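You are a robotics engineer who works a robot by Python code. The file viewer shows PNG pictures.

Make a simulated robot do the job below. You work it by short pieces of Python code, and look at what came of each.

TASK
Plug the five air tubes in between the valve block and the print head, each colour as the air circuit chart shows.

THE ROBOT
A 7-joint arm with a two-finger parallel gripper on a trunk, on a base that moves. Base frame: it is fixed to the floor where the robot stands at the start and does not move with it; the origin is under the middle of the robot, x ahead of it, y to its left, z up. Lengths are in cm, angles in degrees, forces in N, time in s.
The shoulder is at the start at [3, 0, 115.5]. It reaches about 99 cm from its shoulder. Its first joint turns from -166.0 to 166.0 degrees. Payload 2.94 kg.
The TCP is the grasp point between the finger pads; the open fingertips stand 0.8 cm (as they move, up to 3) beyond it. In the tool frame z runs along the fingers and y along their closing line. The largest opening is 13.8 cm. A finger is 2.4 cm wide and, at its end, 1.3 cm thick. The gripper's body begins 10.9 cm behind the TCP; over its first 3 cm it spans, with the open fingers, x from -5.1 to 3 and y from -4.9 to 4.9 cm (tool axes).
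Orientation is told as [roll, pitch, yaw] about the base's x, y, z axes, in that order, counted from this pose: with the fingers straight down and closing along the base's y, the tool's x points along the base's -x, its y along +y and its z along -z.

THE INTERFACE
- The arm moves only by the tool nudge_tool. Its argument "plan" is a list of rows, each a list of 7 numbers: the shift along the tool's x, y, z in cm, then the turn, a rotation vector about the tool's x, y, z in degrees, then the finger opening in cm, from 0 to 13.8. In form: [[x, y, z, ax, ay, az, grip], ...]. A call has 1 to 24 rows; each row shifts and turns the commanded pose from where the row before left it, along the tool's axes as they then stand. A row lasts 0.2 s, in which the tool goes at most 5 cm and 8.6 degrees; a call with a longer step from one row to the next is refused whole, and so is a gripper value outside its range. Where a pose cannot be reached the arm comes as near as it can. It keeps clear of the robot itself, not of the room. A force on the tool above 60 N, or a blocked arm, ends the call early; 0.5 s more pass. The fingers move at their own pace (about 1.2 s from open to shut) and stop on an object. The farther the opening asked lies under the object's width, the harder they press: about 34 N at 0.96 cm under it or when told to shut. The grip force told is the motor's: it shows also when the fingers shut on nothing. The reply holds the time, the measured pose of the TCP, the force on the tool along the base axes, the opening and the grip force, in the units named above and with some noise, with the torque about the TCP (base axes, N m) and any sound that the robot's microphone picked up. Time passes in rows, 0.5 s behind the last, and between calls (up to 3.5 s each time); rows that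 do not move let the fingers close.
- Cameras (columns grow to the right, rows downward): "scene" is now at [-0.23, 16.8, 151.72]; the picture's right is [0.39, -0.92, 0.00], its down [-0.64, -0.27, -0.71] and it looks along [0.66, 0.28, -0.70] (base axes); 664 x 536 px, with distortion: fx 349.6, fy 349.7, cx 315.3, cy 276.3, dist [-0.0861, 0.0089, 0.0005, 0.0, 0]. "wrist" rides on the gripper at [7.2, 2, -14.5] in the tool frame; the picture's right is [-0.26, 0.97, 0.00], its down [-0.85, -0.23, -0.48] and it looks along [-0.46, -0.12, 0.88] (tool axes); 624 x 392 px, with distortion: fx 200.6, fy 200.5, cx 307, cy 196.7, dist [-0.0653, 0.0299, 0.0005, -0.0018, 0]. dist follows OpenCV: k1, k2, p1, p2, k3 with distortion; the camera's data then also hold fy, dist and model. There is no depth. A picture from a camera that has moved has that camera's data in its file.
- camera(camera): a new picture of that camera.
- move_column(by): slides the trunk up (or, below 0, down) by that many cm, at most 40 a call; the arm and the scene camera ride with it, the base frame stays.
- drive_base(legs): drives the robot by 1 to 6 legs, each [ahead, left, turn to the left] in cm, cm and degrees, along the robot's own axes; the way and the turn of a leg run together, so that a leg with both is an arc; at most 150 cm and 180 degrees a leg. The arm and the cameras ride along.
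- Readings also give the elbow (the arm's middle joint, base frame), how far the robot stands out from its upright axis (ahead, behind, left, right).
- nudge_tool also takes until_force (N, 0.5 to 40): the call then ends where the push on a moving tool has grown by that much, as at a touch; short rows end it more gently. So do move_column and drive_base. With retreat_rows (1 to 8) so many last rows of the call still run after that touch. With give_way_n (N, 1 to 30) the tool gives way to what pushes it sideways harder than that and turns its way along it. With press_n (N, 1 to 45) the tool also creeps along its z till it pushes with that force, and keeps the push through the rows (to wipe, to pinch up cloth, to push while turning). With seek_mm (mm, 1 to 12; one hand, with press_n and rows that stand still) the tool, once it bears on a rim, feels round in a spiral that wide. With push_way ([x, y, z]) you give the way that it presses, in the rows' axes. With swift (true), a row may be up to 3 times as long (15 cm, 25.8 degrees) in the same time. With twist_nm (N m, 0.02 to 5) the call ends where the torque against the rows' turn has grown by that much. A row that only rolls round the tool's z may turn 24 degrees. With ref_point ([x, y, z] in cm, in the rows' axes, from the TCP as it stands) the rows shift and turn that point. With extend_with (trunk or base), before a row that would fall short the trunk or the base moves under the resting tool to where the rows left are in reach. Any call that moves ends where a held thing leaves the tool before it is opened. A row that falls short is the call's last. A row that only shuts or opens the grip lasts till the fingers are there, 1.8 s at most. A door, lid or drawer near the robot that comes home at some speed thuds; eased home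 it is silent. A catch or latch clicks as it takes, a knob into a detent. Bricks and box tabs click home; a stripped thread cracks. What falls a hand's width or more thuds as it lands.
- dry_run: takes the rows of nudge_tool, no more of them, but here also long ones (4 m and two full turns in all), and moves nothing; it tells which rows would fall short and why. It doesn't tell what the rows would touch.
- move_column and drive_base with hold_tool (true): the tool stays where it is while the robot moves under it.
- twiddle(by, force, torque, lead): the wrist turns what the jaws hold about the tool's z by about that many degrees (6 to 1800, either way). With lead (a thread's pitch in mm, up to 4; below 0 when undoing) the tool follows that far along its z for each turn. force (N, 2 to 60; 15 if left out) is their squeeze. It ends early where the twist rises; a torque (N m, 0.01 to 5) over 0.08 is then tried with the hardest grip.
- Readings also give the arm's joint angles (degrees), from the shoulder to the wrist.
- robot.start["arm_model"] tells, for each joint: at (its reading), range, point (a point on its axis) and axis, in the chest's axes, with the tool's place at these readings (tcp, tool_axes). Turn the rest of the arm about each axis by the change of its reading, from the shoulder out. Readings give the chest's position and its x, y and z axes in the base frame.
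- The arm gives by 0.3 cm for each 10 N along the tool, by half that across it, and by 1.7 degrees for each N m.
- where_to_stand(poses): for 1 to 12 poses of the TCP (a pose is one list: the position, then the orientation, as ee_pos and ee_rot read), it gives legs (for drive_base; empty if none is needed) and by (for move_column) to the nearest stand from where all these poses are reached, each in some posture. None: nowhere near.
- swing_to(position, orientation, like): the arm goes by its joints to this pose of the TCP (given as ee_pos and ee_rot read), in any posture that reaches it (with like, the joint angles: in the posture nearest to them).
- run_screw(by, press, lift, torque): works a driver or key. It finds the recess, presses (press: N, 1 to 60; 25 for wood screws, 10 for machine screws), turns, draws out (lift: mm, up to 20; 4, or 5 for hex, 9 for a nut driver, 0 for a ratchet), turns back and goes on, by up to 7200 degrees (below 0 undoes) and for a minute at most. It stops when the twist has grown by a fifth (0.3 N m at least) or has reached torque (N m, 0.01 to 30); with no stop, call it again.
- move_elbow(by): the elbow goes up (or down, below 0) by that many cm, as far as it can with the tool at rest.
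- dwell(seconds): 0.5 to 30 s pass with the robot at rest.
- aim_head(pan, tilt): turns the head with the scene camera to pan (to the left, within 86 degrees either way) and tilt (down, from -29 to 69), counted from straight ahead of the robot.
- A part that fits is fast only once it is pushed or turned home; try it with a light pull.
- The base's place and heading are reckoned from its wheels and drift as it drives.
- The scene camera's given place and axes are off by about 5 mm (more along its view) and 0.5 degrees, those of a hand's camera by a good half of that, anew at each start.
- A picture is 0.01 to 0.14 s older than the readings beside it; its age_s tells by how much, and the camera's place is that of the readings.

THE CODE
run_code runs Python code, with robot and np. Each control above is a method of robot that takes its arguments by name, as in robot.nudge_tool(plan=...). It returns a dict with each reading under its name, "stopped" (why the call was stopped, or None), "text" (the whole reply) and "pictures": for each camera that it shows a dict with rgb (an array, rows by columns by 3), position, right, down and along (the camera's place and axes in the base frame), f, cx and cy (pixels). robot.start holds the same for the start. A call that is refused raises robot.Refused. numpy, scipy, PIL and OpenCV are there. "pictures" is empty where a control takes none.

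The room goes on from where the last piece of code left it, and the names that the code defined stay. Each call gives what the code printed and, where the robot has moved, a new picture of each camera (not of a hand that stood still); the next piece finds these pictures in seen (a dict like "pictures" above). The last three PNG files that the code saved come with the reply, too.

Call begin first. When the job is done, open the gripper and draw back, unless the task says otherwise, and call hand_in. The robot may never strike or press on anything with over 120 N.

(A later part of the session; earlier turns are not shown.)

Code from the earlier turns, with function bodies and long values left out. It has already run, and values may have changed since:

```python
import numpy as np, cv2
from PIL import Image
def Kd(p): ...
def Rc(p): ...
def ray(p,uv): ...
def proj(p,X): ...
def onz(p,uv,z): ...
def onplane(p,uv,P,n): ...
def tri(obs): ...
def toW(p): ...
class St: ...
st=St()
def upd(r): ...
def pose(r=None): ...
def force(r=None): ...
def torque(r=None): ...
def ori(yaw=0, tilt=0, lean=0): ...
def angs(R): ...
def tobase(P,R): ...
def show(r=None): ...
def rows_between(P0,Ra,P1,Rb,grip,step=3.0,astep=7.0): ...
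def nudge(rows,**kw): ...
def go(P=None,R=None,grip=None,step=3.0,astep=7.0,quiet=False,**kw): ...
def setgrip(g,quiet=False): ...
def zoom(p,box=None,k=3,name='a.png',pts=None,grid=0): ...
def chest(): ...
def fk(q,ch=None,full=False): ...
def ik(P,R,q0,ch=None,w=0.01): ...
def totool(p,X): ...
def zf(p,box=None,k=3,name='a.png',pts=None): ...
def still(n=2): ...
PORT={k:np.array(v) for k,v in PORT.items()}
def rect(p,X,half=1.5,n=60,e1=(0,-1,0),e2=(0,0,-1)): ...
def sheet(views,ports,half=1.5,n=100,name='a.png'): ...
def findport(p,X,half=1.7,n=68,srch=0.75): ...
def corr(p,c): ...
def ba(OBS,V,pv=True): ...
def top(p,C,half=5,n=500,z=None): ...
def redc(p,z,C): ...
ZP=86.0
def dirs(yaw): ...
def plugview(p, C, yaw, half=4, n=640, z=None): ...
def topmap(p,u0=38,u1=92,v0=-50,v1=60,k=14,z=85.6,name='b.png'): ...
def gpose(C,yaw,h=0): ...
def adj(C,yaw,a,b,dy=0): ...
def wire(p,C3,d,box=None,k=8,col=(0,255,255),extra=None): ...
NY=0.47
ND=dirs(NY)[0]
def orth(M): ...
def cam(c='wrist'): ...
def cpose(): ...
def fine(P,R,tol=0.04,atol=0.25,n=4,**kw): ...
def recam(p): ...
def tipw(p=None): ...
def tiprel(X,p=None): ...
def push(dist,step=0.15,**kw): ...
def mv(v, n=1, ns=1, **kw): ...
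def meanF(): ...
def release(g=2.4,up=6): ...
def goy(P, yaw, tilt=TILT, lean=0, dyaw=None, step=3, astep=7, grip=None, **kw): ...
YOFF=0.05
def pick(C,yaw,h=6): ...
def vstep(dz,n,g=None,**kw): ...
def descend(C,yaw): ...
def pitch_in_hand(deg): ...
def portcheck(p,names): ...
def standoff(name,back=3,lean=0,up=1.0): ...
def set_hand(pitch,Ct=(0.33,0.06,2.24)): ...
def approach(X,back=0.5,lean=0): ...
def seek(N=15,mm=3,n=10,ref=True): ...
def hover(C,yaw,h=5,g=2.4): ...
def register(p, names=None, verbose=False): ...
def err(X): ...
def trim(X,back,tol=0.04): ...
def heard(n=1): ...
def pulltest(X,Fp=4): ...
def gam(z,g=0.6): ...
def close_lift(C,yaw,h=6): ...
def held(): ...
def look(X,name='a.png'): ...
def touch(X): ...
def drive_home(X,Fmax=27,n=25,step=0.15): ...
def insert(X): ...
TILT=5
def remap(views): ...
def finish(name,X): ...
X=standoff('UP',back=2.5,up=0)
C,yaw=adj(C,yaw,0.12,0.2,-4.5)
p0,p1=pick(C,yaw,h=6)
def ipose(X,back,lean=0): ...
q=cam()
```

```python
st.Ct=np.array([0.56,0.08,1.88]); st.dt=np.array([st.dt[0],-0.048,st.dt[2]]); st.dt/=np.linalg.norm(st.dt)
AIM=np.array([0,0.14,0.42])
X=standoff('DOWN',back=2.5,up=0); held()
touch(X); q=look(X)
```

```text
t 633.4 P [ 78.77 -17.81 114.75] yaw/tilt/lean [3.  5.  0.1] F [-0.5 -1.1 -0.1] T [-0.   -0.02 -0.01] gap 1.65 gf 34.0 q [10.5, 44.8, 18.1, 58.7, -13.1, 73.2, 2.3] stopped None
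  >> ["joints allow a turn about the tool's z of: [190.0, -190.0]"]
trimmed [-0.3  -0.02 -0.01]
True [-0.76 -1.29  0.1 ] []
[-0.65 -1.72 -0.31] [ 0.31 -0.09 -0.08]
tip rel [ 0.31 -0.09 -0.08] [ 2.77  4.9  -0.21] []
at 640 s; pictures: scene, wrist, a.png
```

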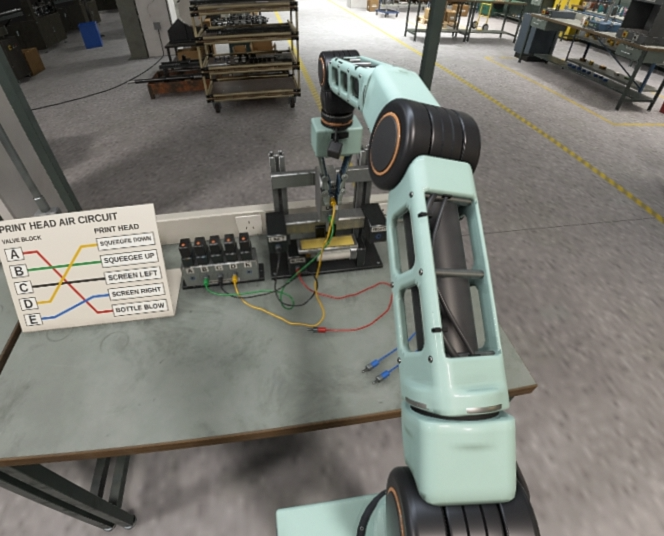

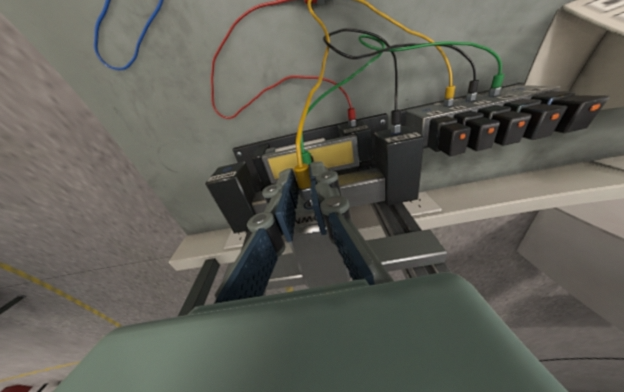

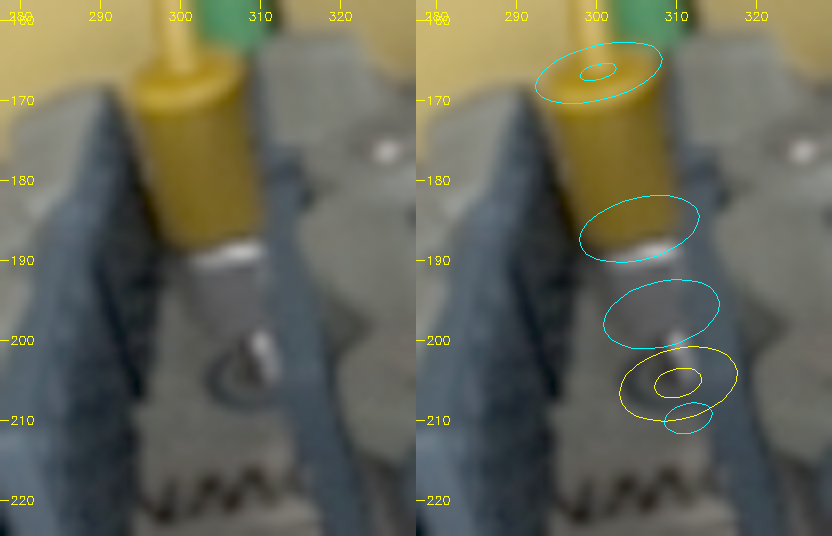

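```python
mv((0,-0.04,0),ns=0)
if finish('DOWN',X):
    goy((66,-20,121),0,5)
    goy((55,-18,108),0,5)
    p=cam(); topmap(p,u0=45,u1=86,v0=-52,v1=25,k=18,z=85.9)
```

```text
[-2.79 -0.31  0.22] [ 0.26 -0.07 -0.07] []
[-4.17  0.38 -0.25] [ 0.74 -0.08 -0.13] []
[-9.37  0.25  0.31] [ 0.89 -0.08  0.01] []
[-8.57  0.17  1.16] [ 1.31 -0.02 -0.08] ['heard: snap']
tip rel [ 1.31 -0.02 -0.08] [ 3.01  4.39 -0.07] []
pull [ 5.02 -0.25 -0.35] depth 1.31 -> 1.23 []
True
relaxed [ 0.2  -0.41  0.18]
t 662.1 P [ 81.74 -17.79 121.72] yaw/tilt/lean [ 3.   5.  -0.1] F [-0.5 -0.  -0.1] T [ 0.01 -0.03 -0.01] gap 2.36 gf 0.1 q [5.7, 54.1, 16.6, 29.5, -13.6, 92.4, -0.4] stopped None
  >> ["joints allow a turn about the tool's z of: [180.0, -180.0]"]
at 665 s; pictures: scene, wrist, a.png, b.png
```

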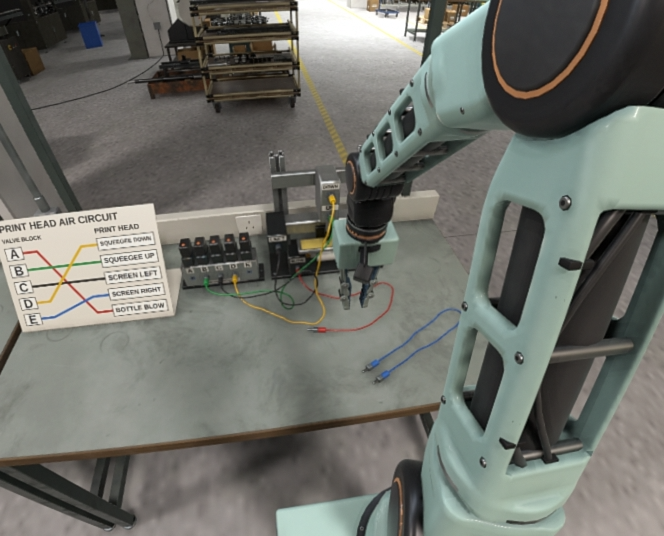

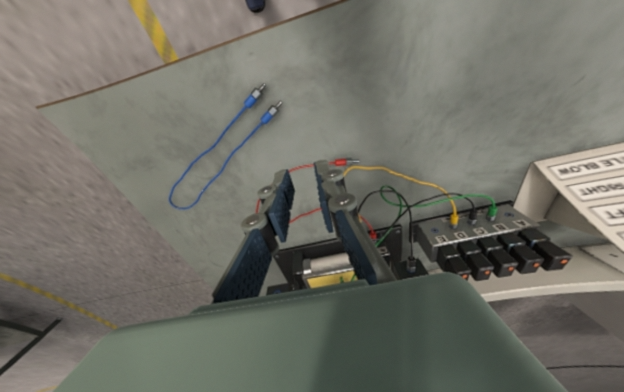

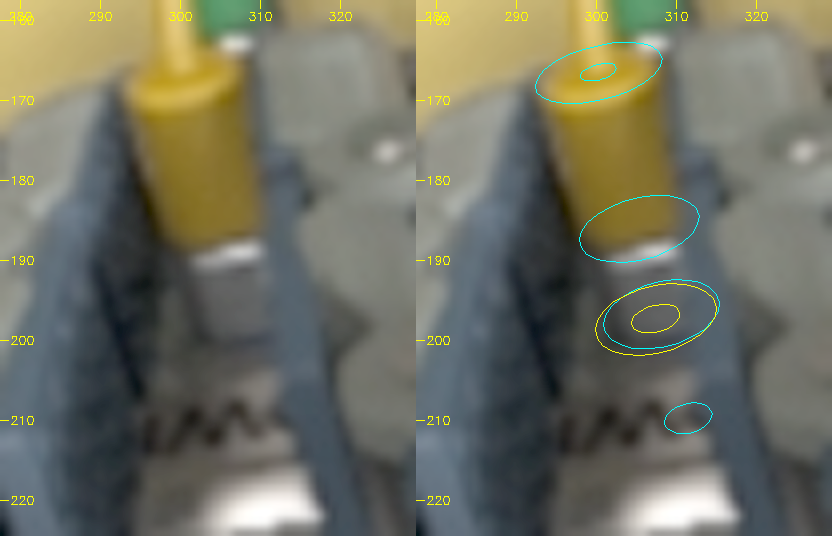

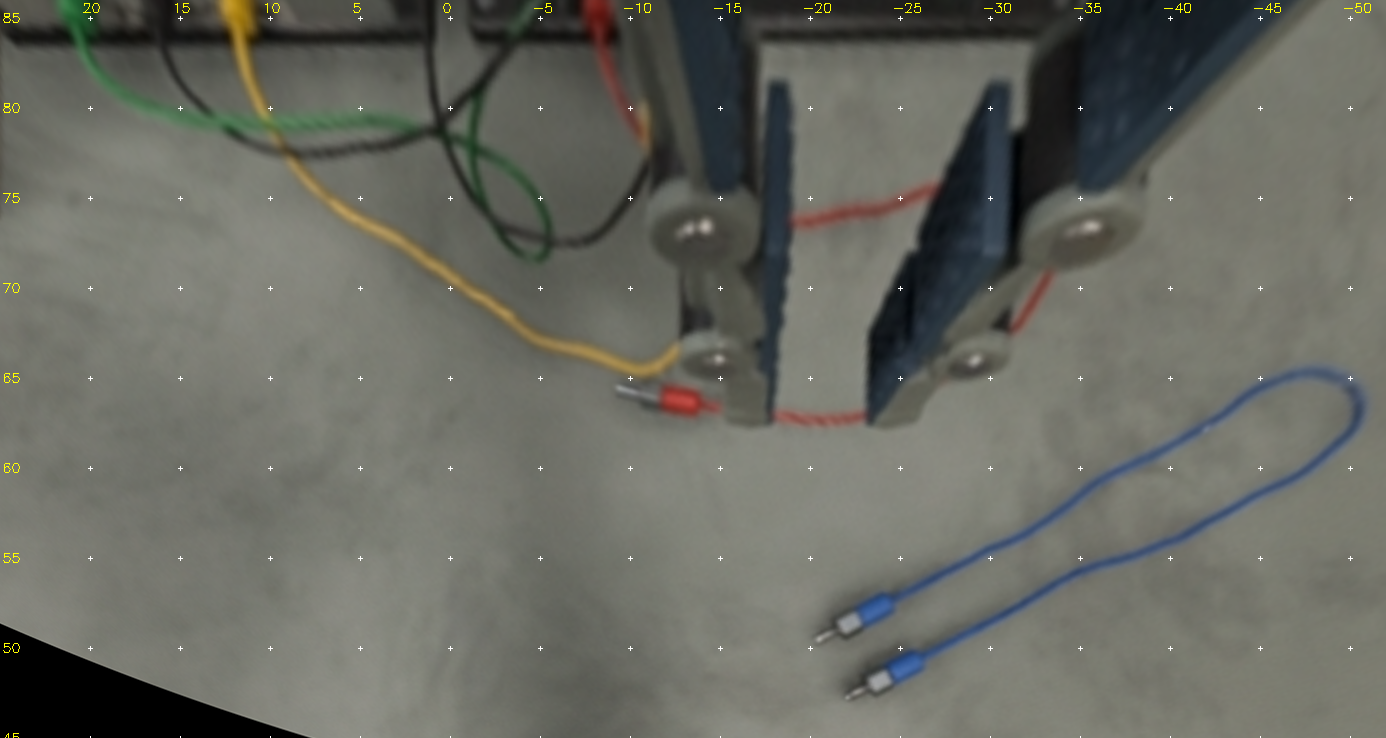

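```python
AIM=np.array([0,0.08,0.40])
pA=p
C=np.array([63.75,-12.7]); yaw=80
goy((58,-14,104),yaw,TILT)
p=hover(C,yaw,h=9); pB=p
sc=cam('scene')
Image.fromarray(np.hstack([zoom(pB,(180,60,400,240),4,None,grid=20),zoom(sc,(220,200,400,380),4,None,grid=20)])).save('b.png')
```

```text
t 669.7 P [ 63.88 -12.58  97.34] yaw/tilt/lean [80.3  5.   0. ] F [ 0.9 -0.4  0.9] T [-0.01 -0.02  0.02] gap 2.36 gf 0.1 q [20.5, 40.9, 29.5, 103.1, -21.6, 40.8, -61.3] stopped None
  >> ['mean force: [-0.09, -0.57, -0.07]', "joints allow a turn about the tool's z of: [300.0, -140.0]"]
at 670 s; pictures: scene, wrist, a.png, b.png
```

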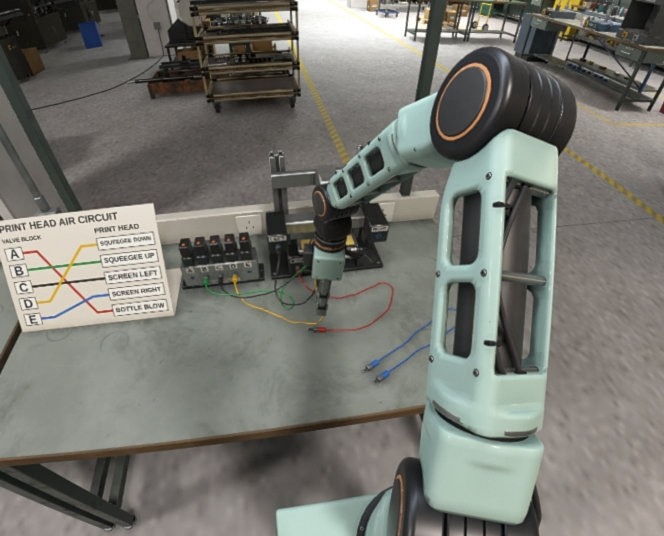

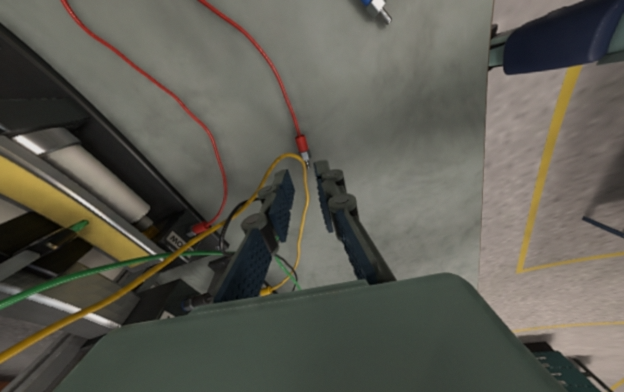

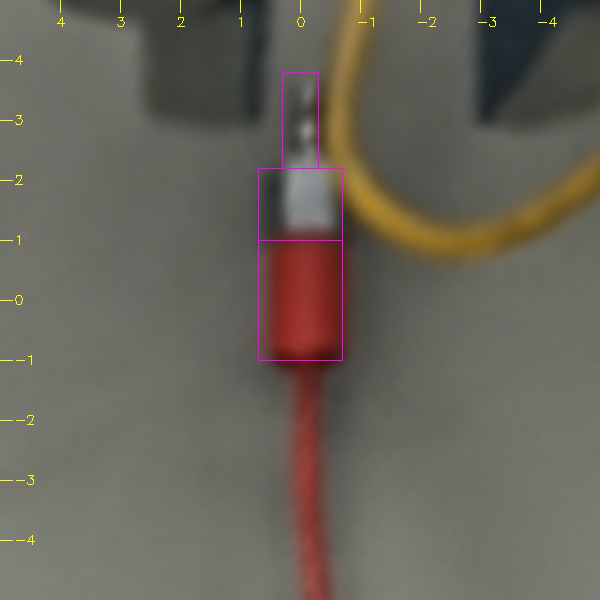

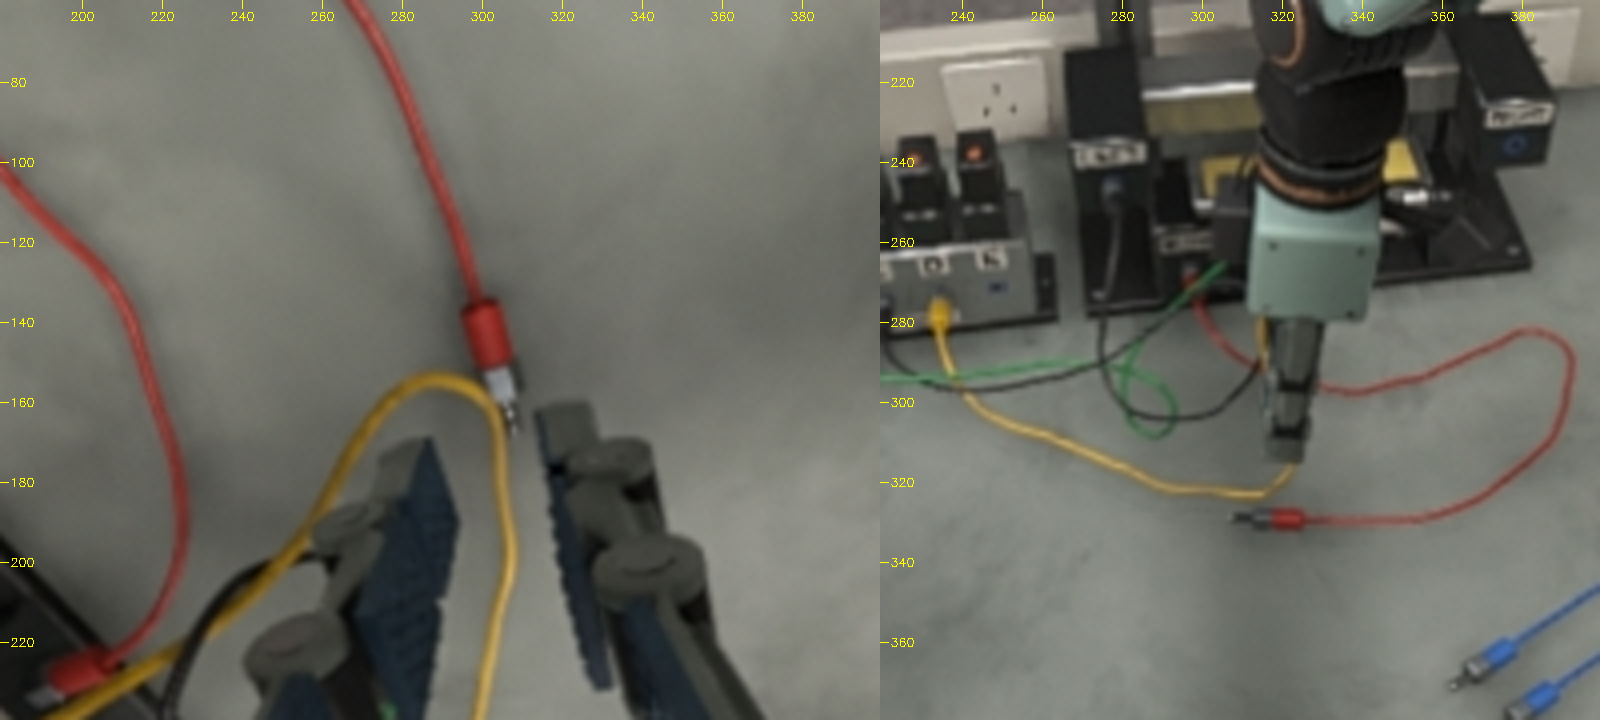

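```python
C,yaw=adj(C,yaw,-0.03,-0.1,0); st.yaw=yaw
d,l=dirs(yaw)
P,R=gpose(C,yaw,0); P=P-YOFF*l
goy(P-4.5*d+[0,0,7],yaw,TILT,step=1.5)
goy(P-4.5*d+[0,0,0.15],yaw,TILT,step=1,until_force=3)
fine(P-4.5*d+[0,0,0.15],R,tol=0.12,atol=0.6,n=2)
q1=cam()
goy(P+0.2*d+[0,0,0.15],yaw,TILT,step=0.5,until_force=3); still(); show()
q2=cam(); print(totool(q2,[C[0],C[1],ZP]))
Image.fromarray(gam(np.hstack([zoom(a,(250,130,350,240),7,None,grid=10) for a in (q1,q2)]))).save('a.png')
```

```text
t 678.5 P [ 64.04 -12.16  88.35] yaw/tilt/lean [79.7  4.7  0. ] F [ 0.2 -0.9 -0.4] T [-0.    0.01  0.02] gap 2.36 gf 0.1 q [15.3, 50.8, 23.0, 101.9, -25.5, 31.3, -57.9] stopped None
  >> ['mean force: [0.17, -0.02, -0.3]', "joints allow a turn about the tool's z of: [300.0, -140.0]"]
[ 0.86 -0.1   2.17]
at 679 s; pictures: scene, wrist, a.png
```

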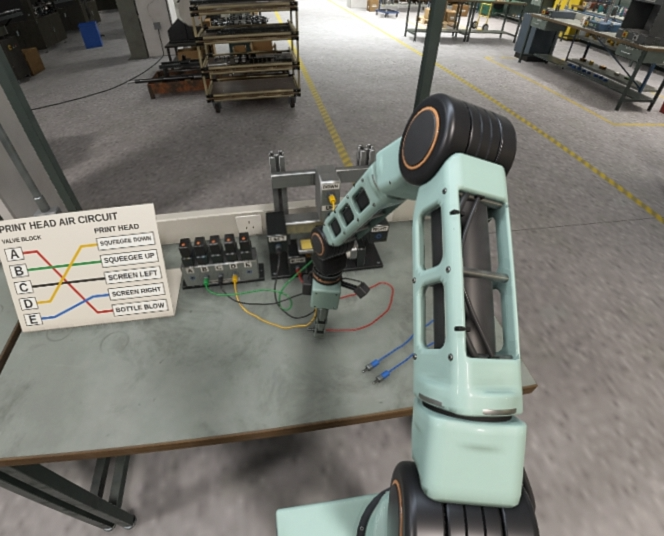

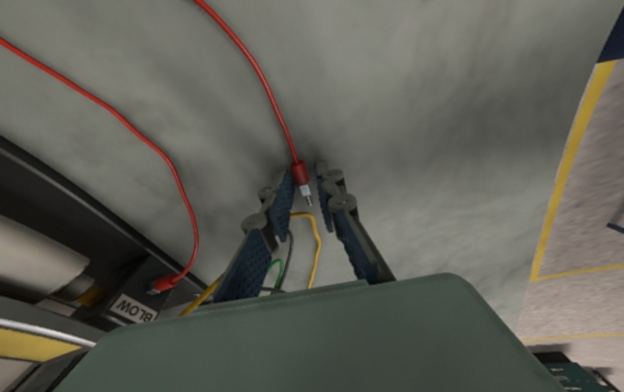

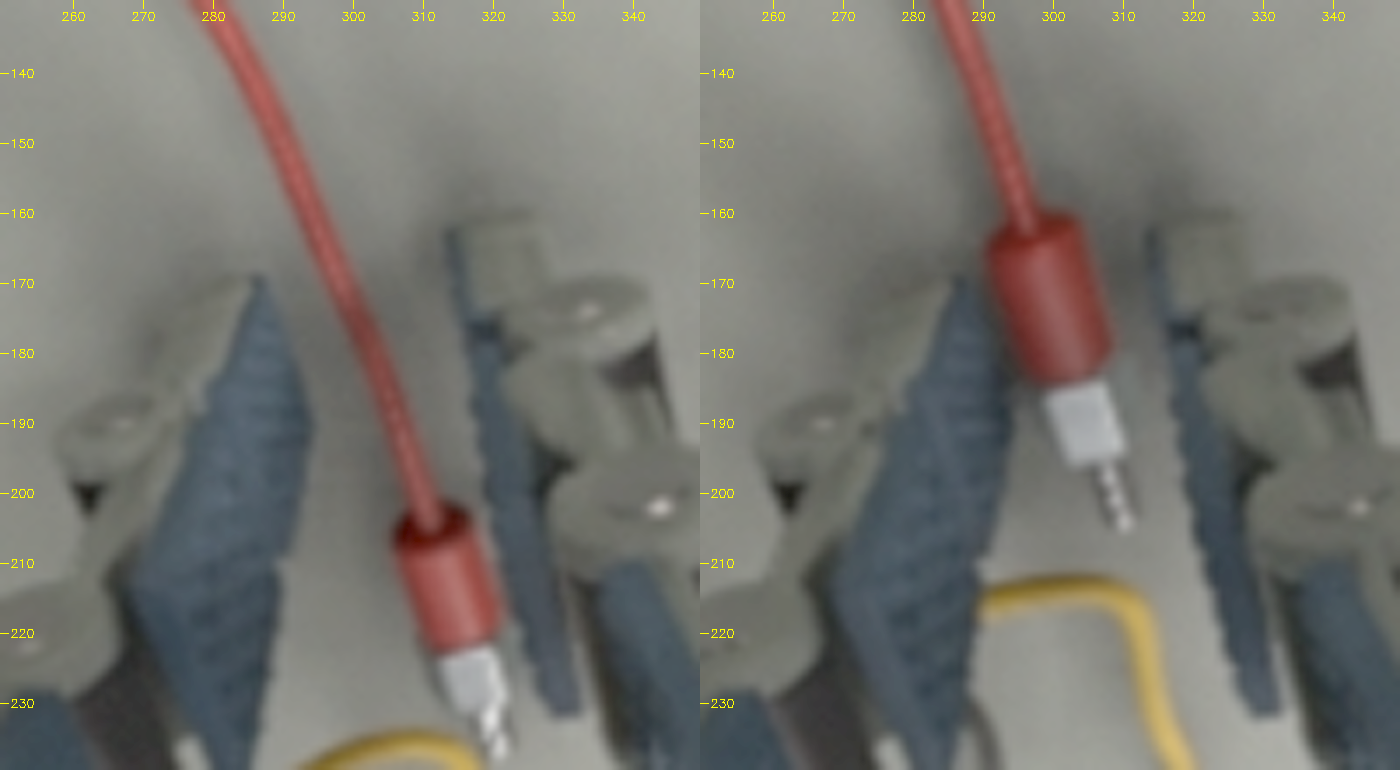

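```python
def tstep(v,n=1,**kw): return nudge([[*map(float,np.array(v)/n),0,0,0,st.grip]]*n,**kw)
tstep((0.35,-0.12,0))
r=vstep(-0.15,6,until_force=3); print('touch',bool(r['stopped']),cpose()[0][2])
setgrip(1.8,True); r=vstep(-0.1,6,until_force=3); print('touch2',bool(r['stopped']),cpose()[0][2]); vstep(-0.05,1)
setgrip(0.0,True); print('F',meanF(),'gap',st.r['finger_gap'])
p0=cam(); dt=p0['R'].T@d; dt[1]=0; st.dt=dt/np.linalg.norm(dt); st.Ct=np.array([0.45,0.05,1.88])
vstep(0.5,2); P0,_=pose()
goy(P0+np.array([-3,-3,1.5]),yaw,TILT,step=1); still(); held(); show()
p1=cam()
Image.fromarray(gam(np.hstack([wire(p1,p1['P']+p1['R']@st.Ct,p1['R']@st.dt,box=(280,155,330,220)),zoom(p0,(280,155,330,220),8,None,grid=10)]))).save('a.png')
```

```text
touch True 87.97637440947312
touch2 True 87.93542002805498
F [-0.17  0.01  2.57] gap 1.6
t 686.9 P [ 61.   -15.5   90.39] yaw/tilt/lean [79.7  5.3  0.3] F [ 0.2 -0.9  0.4] T [0.   0.   0.01] gap 1.6 gf 31.6 q [21.8, 45.8, 24.8, 108.9, -24.8, 30.1, -61.9] stopped None
  >> ['mean force: [0.08, -0.2, -0.15]', "joints allow a turn about the tool's z of: [300.0, -140.0]"]
at 687 s; pictures: scene, wrist, a.png
```

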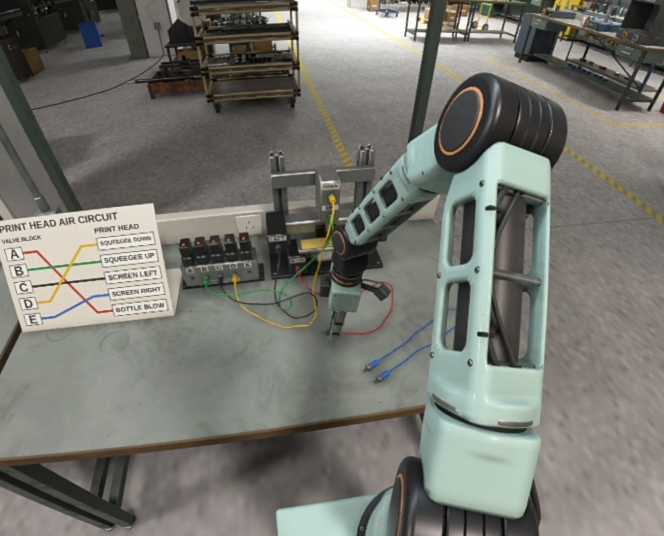

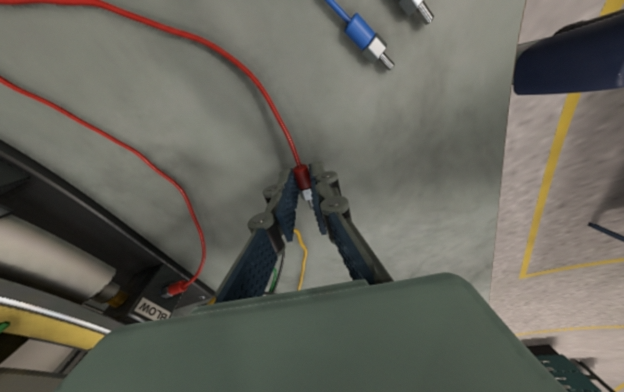

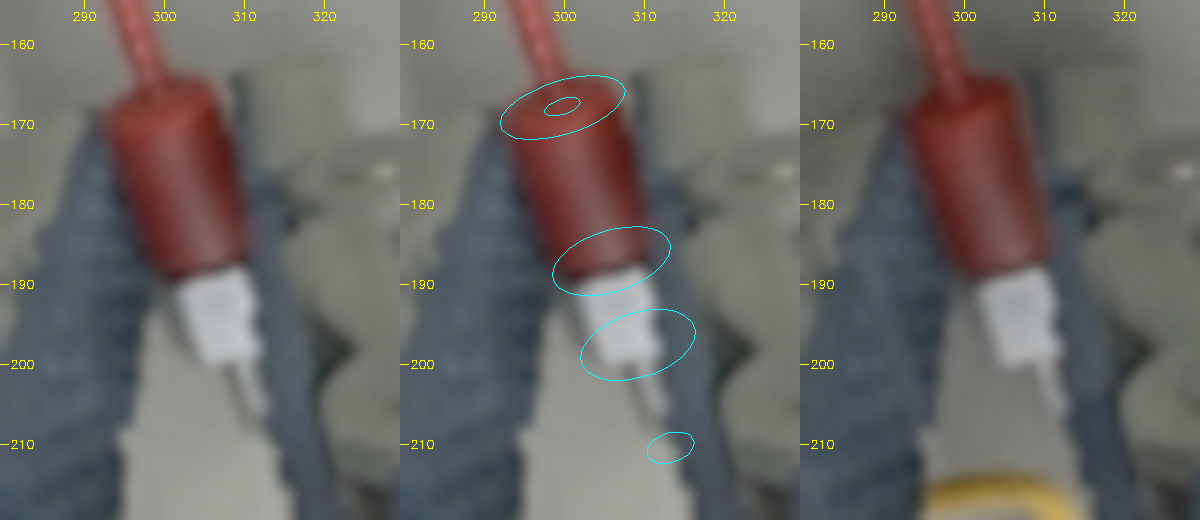

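```python
st.Ct=np.array([0.53,0.05,1.88])
goy((57,-8,92),80,TILT,step=1.5,until_force=4); held()
goy((56,5,92),70,TILT,step=1.5,until_force=4); held()
r=upd(robot.drive_base(legs=[[0,27,0]],hold_tool=True)); held()
r=upd(robot.move_column(by=-8,hold_tool=True)); held(); print(chest()[0])
goy((58,16,92.5),40,TILT,step=1.5,until_force=4); held()
goy((68,20.5,92.5),0.5,TILT,step=1.5,until_force=4); held(); print(meanF())
q=cam()
for uv in [(450,272),(470,281),(500,312),(108,329),(90,350)]:
    print(uv,totool(q,onplane(q,uv,q['P']+3*q['R'][:,0],q['R'][:,0])))
```

```text
[ 10.9    9.47 114.44]
[ 0.12  0.09 -0.38]
(450, 272) [  3.     4.41 -11.6 ]
(470, 281) [  3.     4.64 -11.89]
(500, 312) [  3.     4.69 -12.53]
(108, 329) [  3.    -4.56 -11.57]
(90, 350) [  3.    -4.54 -12.04]
at 715 s; pictures: scene, wrist
```

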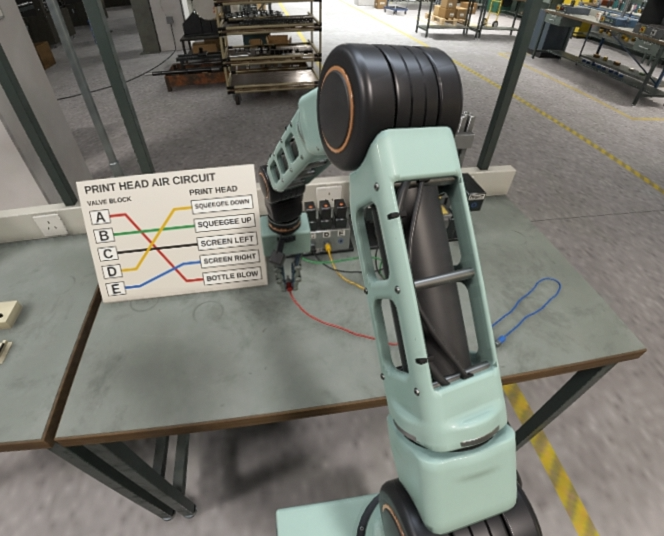

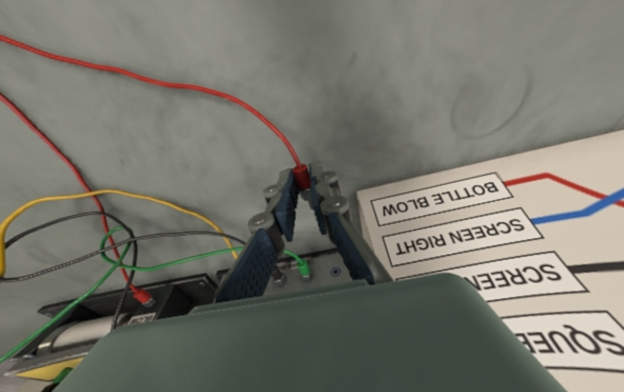

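```python
vs=[]
for P,a in [((71,23,92),(0.5,22)),((72,17.5,93),(0.5,22)),((75,23.0,92),(0.5,6,4))]:
    goy(P,*a,step=1.5,until_force=4); still(); held(); vs.append(cam())
remap(vs)
for q in vs: portcheck(q,['A','E','RIGHT'])
AIM=np.array([0,0.03,0.41])
X=PORT['A']+AIM; P,R=ipose(X,5,8); goy(P,*angs(R),step=1.5,until_force=4)
X=standoff('A',back=2.5,lean=8,up=0); held()
touch(X); q=look(X)
```

```text
remap [-0.32 -0.4  -0.04 -0.03] ['A', 'E', 'A'] rms 0.2831907414646841
A [0.   0.02 0.04] 0.03; E [0.   0.03 0.04] 0.05; 
E [ 0.    0.01 -0.08] 0.03; 
A [ 0.   -0.05 -0.01] 0.06; E [ 0.   -0.14  0.02] 0.07; 
t 727.8 P [77.96 20.43 91.42] yaw/tilt/lean [0.1 4.8 7.8] F [ 0.2 -0.1  0.1] T [-0.02  0.01  0.  ] gap 1.6 gf 31.1 q [0.7, 53.2, 13.3, 68.9, -4.4, 52.9, 9.7] stopped None
  >> ['mean force: [0.53, -0.37, -0.04]', "joints allow a turn about the tool's z of: [190.0, -210.0]"]
trimmed [-0.57  0.02 -0.02]
True [-0.53  0.12  0.3 ] []
[-0.93 -0.01 -0.1 ] [-0.08  0.01 -0.14]
tip rel [-0.08  0.01 -0.14] [0.14 4.68 7.91] ['E']
at 733 s; pictures: scene, wrist, a.png
```

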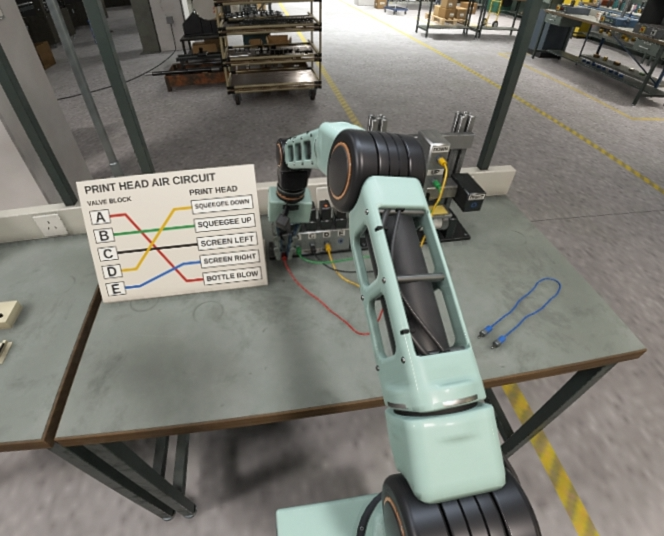

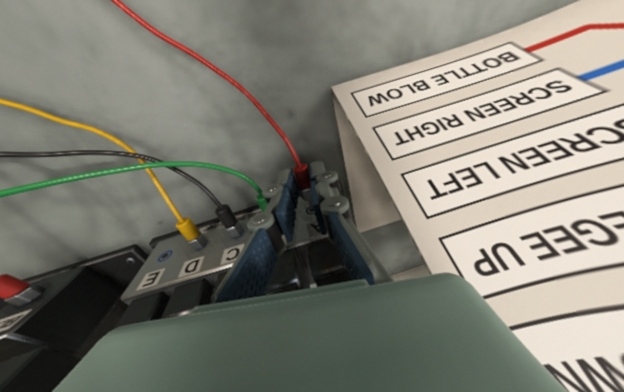

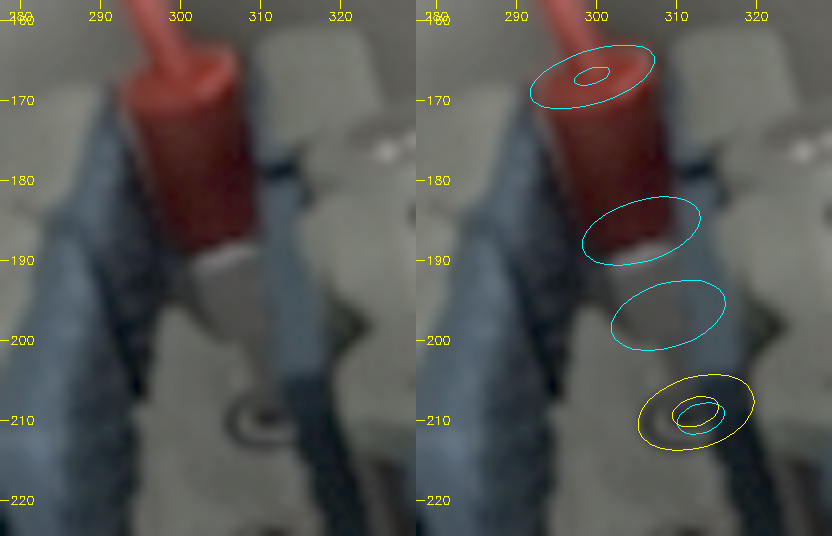

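```python
def retry(X,tries=3):
    for i in range(tries):
        e=err(X)
        if e[0]>0.17: return True
        mv((-0.12,-e[1]-0.02,-e[2]+0.04)); print('re-aim',err(X))
        r=push(0.8,step=0.1,until_force=4); print(bool(r['stopped']),meanF(),err(X))
    return err(X)[0]>0.17
if retry(X,2):
    if finish('A',X):
        goy((64,14,106),0,5); p=cam(); topmap(p,u0=45,u1=86,v0=-40,v1=30,k=18,z=85.9)
else: look(X)
```

```text
re-aim [-0.12 -0.04  0.14]
True [-1.02  0.58  2.12] [ 0.44 -0.08  0.01]
[-2.51  0.66  2.61] [ 0.44 -0.08  0.01] []
[-4.3  -1.03  2.06] [ 0.77 -0.04  0.05] []
[-9.97 -0.98  1.32] [ 0.94 -0.02  0.08] []
[-8.91  0.2  -0.06] [1.26 0.17 0.13] ['heard: snap']
tip rel [1.26 0.17 0.13] [0.12 3.88 7.79] []
pull [ 4.32  2.83 -4.48] depth 1.26 -> 1.28 []
True
relaxed [ 2.1   0.33 -2.67]
t 759.1 P [81.23 19.62 98.8 ] yaw/tilt/lean [0.1 4.7 7.8] F [-0.5  0.6  0.7] T [-0.03 -0.03 -0.01] gap 2.37 gf 0.1 q [0.3, 54.7, 13.1, 53.2, -3.8, 67.3, 8.5] stopped None
  >> ["joints allow a turn about the tool's z of: [180.0, -200.0]"]
at 761 s; pictures: scene, wrist, a.png, b.png
```

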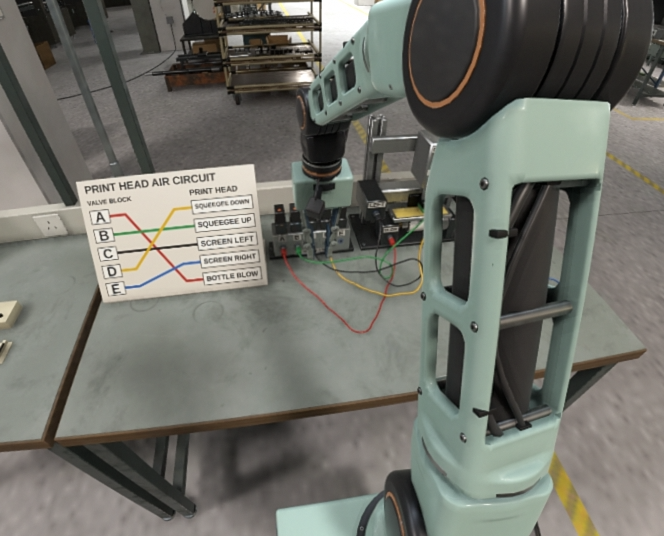

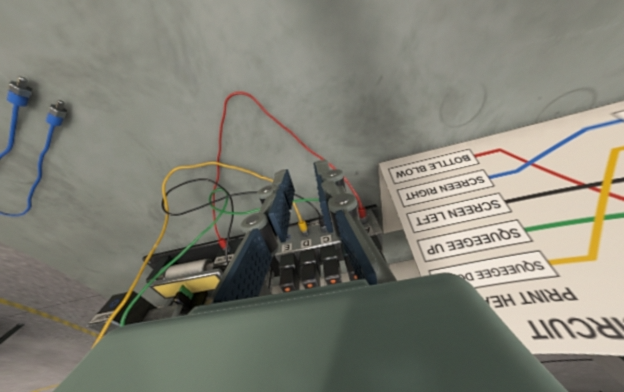

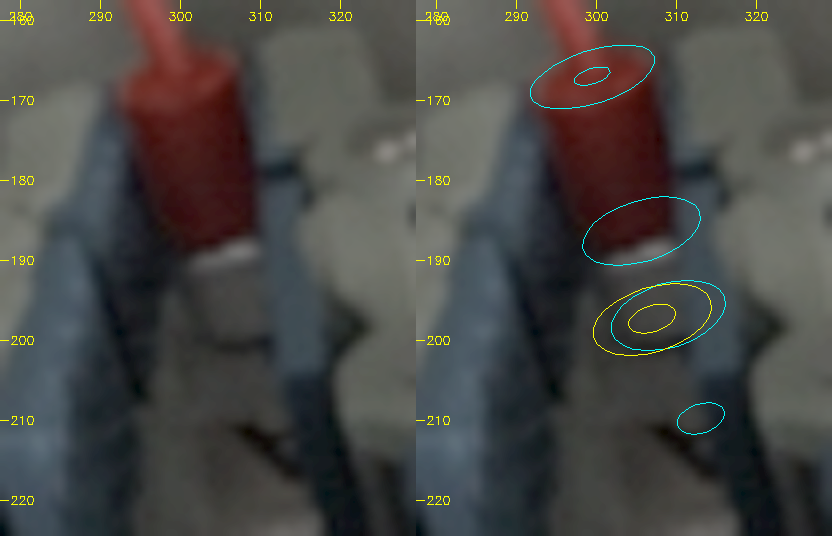

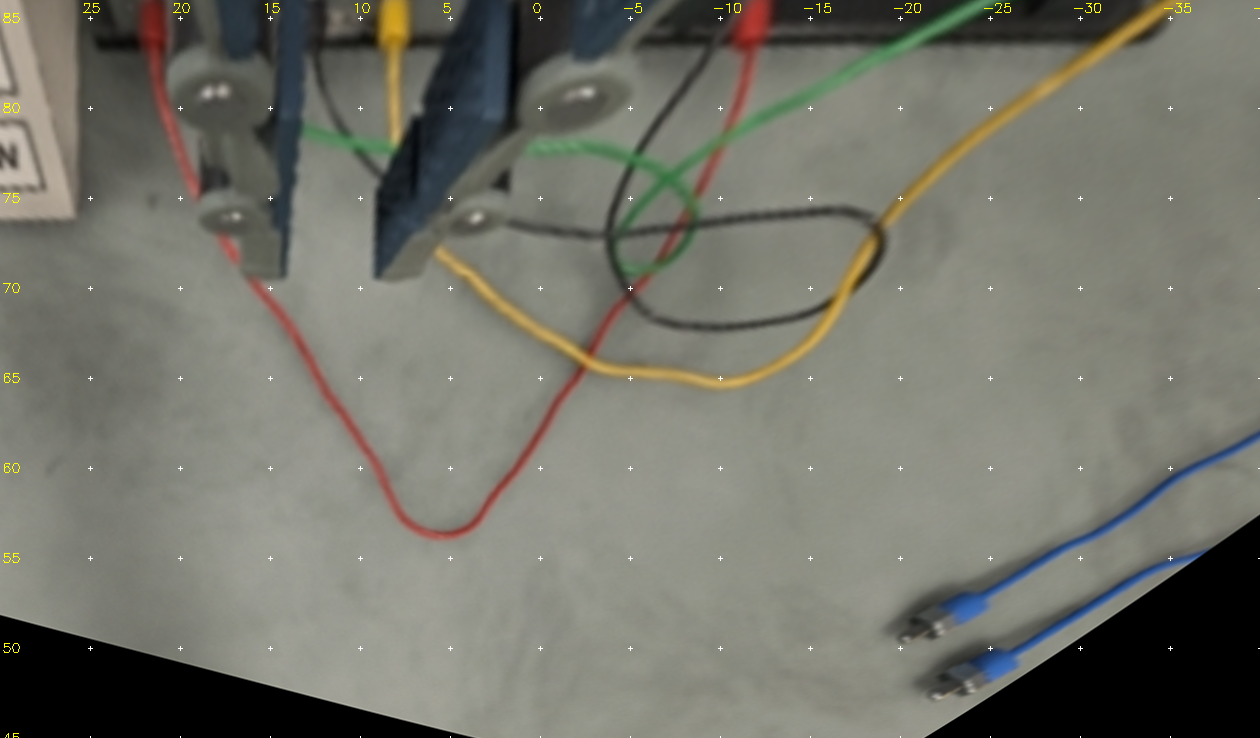

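```python
goy((54,5,108),30,5)
r=upd(robot.drive_base(legs=[[0,-23,0]])); r=upd(robot.move_column(by=5,hold_tool=True)); print(chest()[0])
C=np.array([52.2,-23.6]); yaw=120
print(goy(gpose(C,yaw,10)[0],yaw,TILT,dry=True))
goy(gpose(C,yaw,12)[0],yaw,TILT)
p=hover(C,yaw,h=7)
```

```text
[ 10.9  -13.57 119.15]
every row is in reach
t 770.3 P [ 52.12 -23.46  95.48] yaw/tilt/lean [119.5   4.6   0.1] F [ 0.2 -0.2 -0.2] T [0.03 0.01 0.  ] gap 2.37 gf 0.0 q [34.2, 27.7, 20.3, 120.3, -10.0, 37.4, -127.0] stopped None
  >> ['mean force: [-0.15, 0.26, 0.24]', "joints allow a turn about the tool's z of: [360.0, -90.0]"]
at 770 s; pictures: scene, wrist, a.png
```

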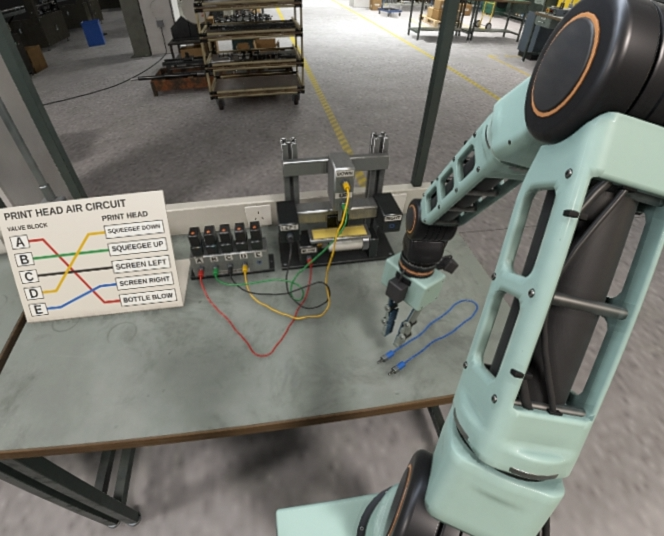

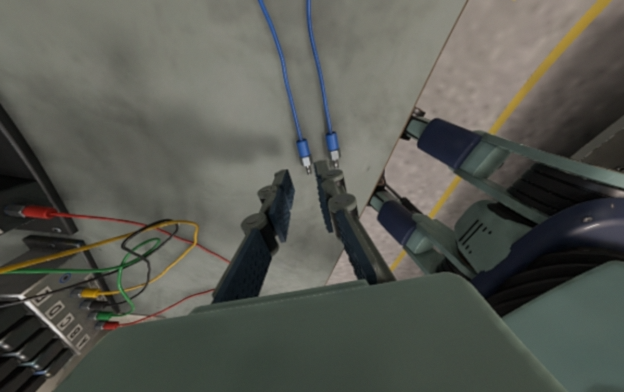

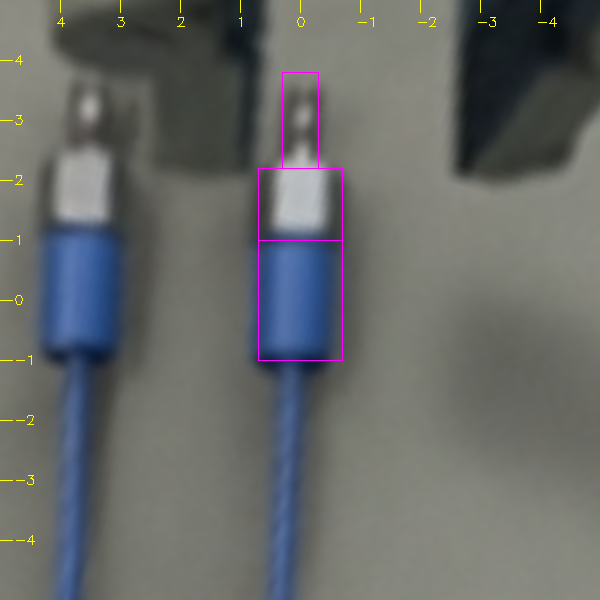

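```python
C,yaw=adj(C,yaw,-0.03,0.1,-2); st.yaw=yaw
p0,p1=pick(C,yaw,h=6); held()
goy((60,-29,99),60,TILT,step=1.5,astep=6); held()
vs=[]
for P,a in [((68,-29,100),(0.5,22)),((72,-30,100),(0.5,24)),((73,-37,101),(0.5,20)),((76,-30.2,100),(0.5,6))]:
    goy(P,*a,step=1.5,astep=6); still(); held(); vs.append(cam())
remap(vs)
for q in vs: portcheck(q,['E','RIGHT'])
q=cam(); Image.fromarray(gam(wire(q,q['P']+q['R']@st.Ct,q['R']@st.dt,box=(278,158,330,245),extra=PORT['RIGHT']))).save('b.png')
```

```text
touch True [-0.05  0.07 -2.31] 87.9561552472631
plug in tool [0.45 0.05 1.93]
touch2 True 87.91564140512665
F [ 0.   -0.01  2.72] gap 1.6
[ 51.94 -23.58  87.85] [117.77   4.72  -0.03]
plug in tool [0.32 0.05 1.83] [-1.    0.    0.08]
t 781.3 P [ 52.27 -23.56  94.08] yaw/tilt/lean [117.8   4.8   0. ] F [-0.1 -0.4 -0.4] T [ 0.   -0.01  0.01] gap 1.6 gf 34.2 q [34.4, 29.7, 20.0, 120.6, -11.1, 35.1, -124.9] stopped None
  >> ['mean force: [0.21, -0.23, -0.44]', "joints allow a turn about the tool's z of: [360.0, -90.0]"]
remap [-0.13  0.36  0.13  0.02] ['RIGHT', 'E', 'RIGHT', 'RIGHT'] rms 0.5560739838637064
RIGHT [ 0.   -0.17 -0.16] 0.04; 
E [ 0.   -0.01  0.06] 0.11; RIGHT [0.   0.07 0.01] 0.05; 

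RIGHT [ 0.   -0.02  0.04] 0.14;
at 793 s; pictures: scene, wrist, a.png, b.png
```

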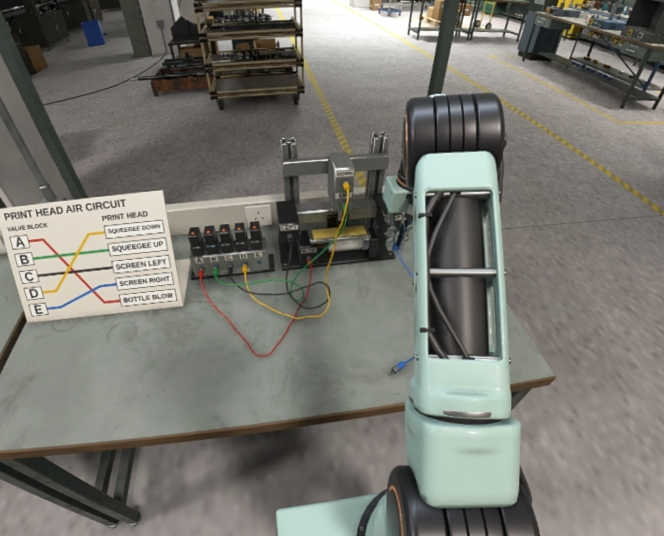

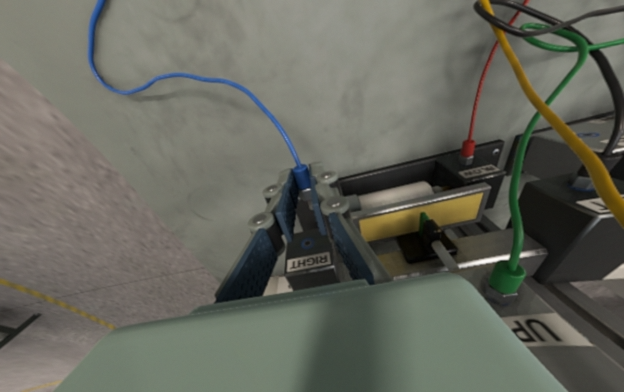

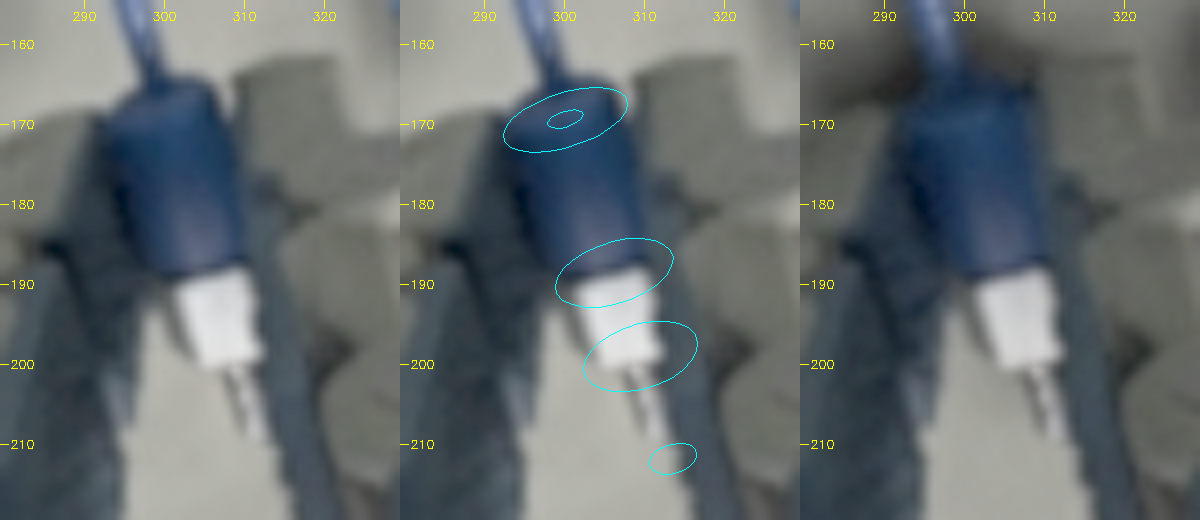

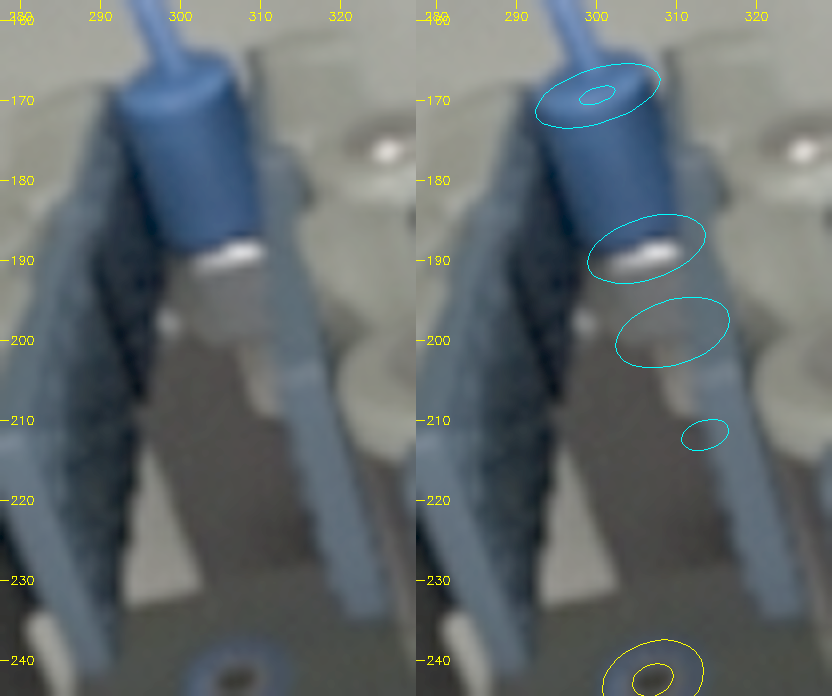

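```python
st.Ct=np.array([0.53,0.03,1.88]); AIM=np.array([0,0.06,0.30])
X=standoff('RIGHT',back=2.5,up=0); held()
touch(X); q=look(X,'c.png')
if err(X)[0]>0.17:
    if finish('RIGHT',X):
        goy((60,-27,110),0,5); p=cam(); topmap(p,u0=40,u1=86,v0=-55,v1=15,k=16,z=85.9)
```

```text
t 795.6 P [ 78.07 -32.08 100.01] yaw/tilt/lean [ 0.9  4.8 -0.1] F [-0.2  0.5 -0.3] T [ 0.01 -0.01  0.02] gap 1.6 gf 33.8 q [11.4, 54.2, -11.2, 59.2, 11.7, 63.0, -23.2] stopped None
  >> ['mean force: [-0.02, 0.03, -0.27]', "joints allow a turn about the tool's z of: [210.0, -170.0]"]
trimmed [-0.34  0.07  0.03]
True [ 0.19 -2.19 -0.8 ] []
[ 0.41 -2.61 -0.84] [ 0.41 -0.05 -0.05]
tip rel [ 0.41 -0.05 -0.05] [ 0.53  4.61 -0.21] []
[-1.99 -2.27 -1.67] [ 0.54 -0.11  0.01] []
[-3.03 -1.76 -0.04] [ 0.88  0.01 -0.03] []
[-7.01 -0.95  0.05] [ 1.17 -0.15  0.01] []
[-11.23   0.61   0.67] [ 1.4  -0.07 -0.07] []
[-8.69 -0.47 -0.85] [ 1.57  0.01 -0.13] ['heard: snap']
tip rel [ 1.57  0.01 -0.13] [ 0.77  3.87 -0.08] []
pull [ 6.04  0.37 -3.13] depth 1.57 -> 1.58 []
True
relaxed [ 2.18  1.29 -1.21]
t 831.2 P [ 81.46 -31.91 107.09] yaw/tilt/lean [ 0.9  4.8 -0.2] F [ 0.6 -0.7  0.5] T [-0.01 -0.   -0.01] gap 2.36 gf 0.1 q [12.6, 60.2, -10.8, 35.9, 11.0, 80.0, -19.8] stopped None
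  >> ["joints allow a turn about the tool's z of: [200.0, -160.0]"]
at 833 s; pictures: scene, wrist, c.png, a.png, b.png
```

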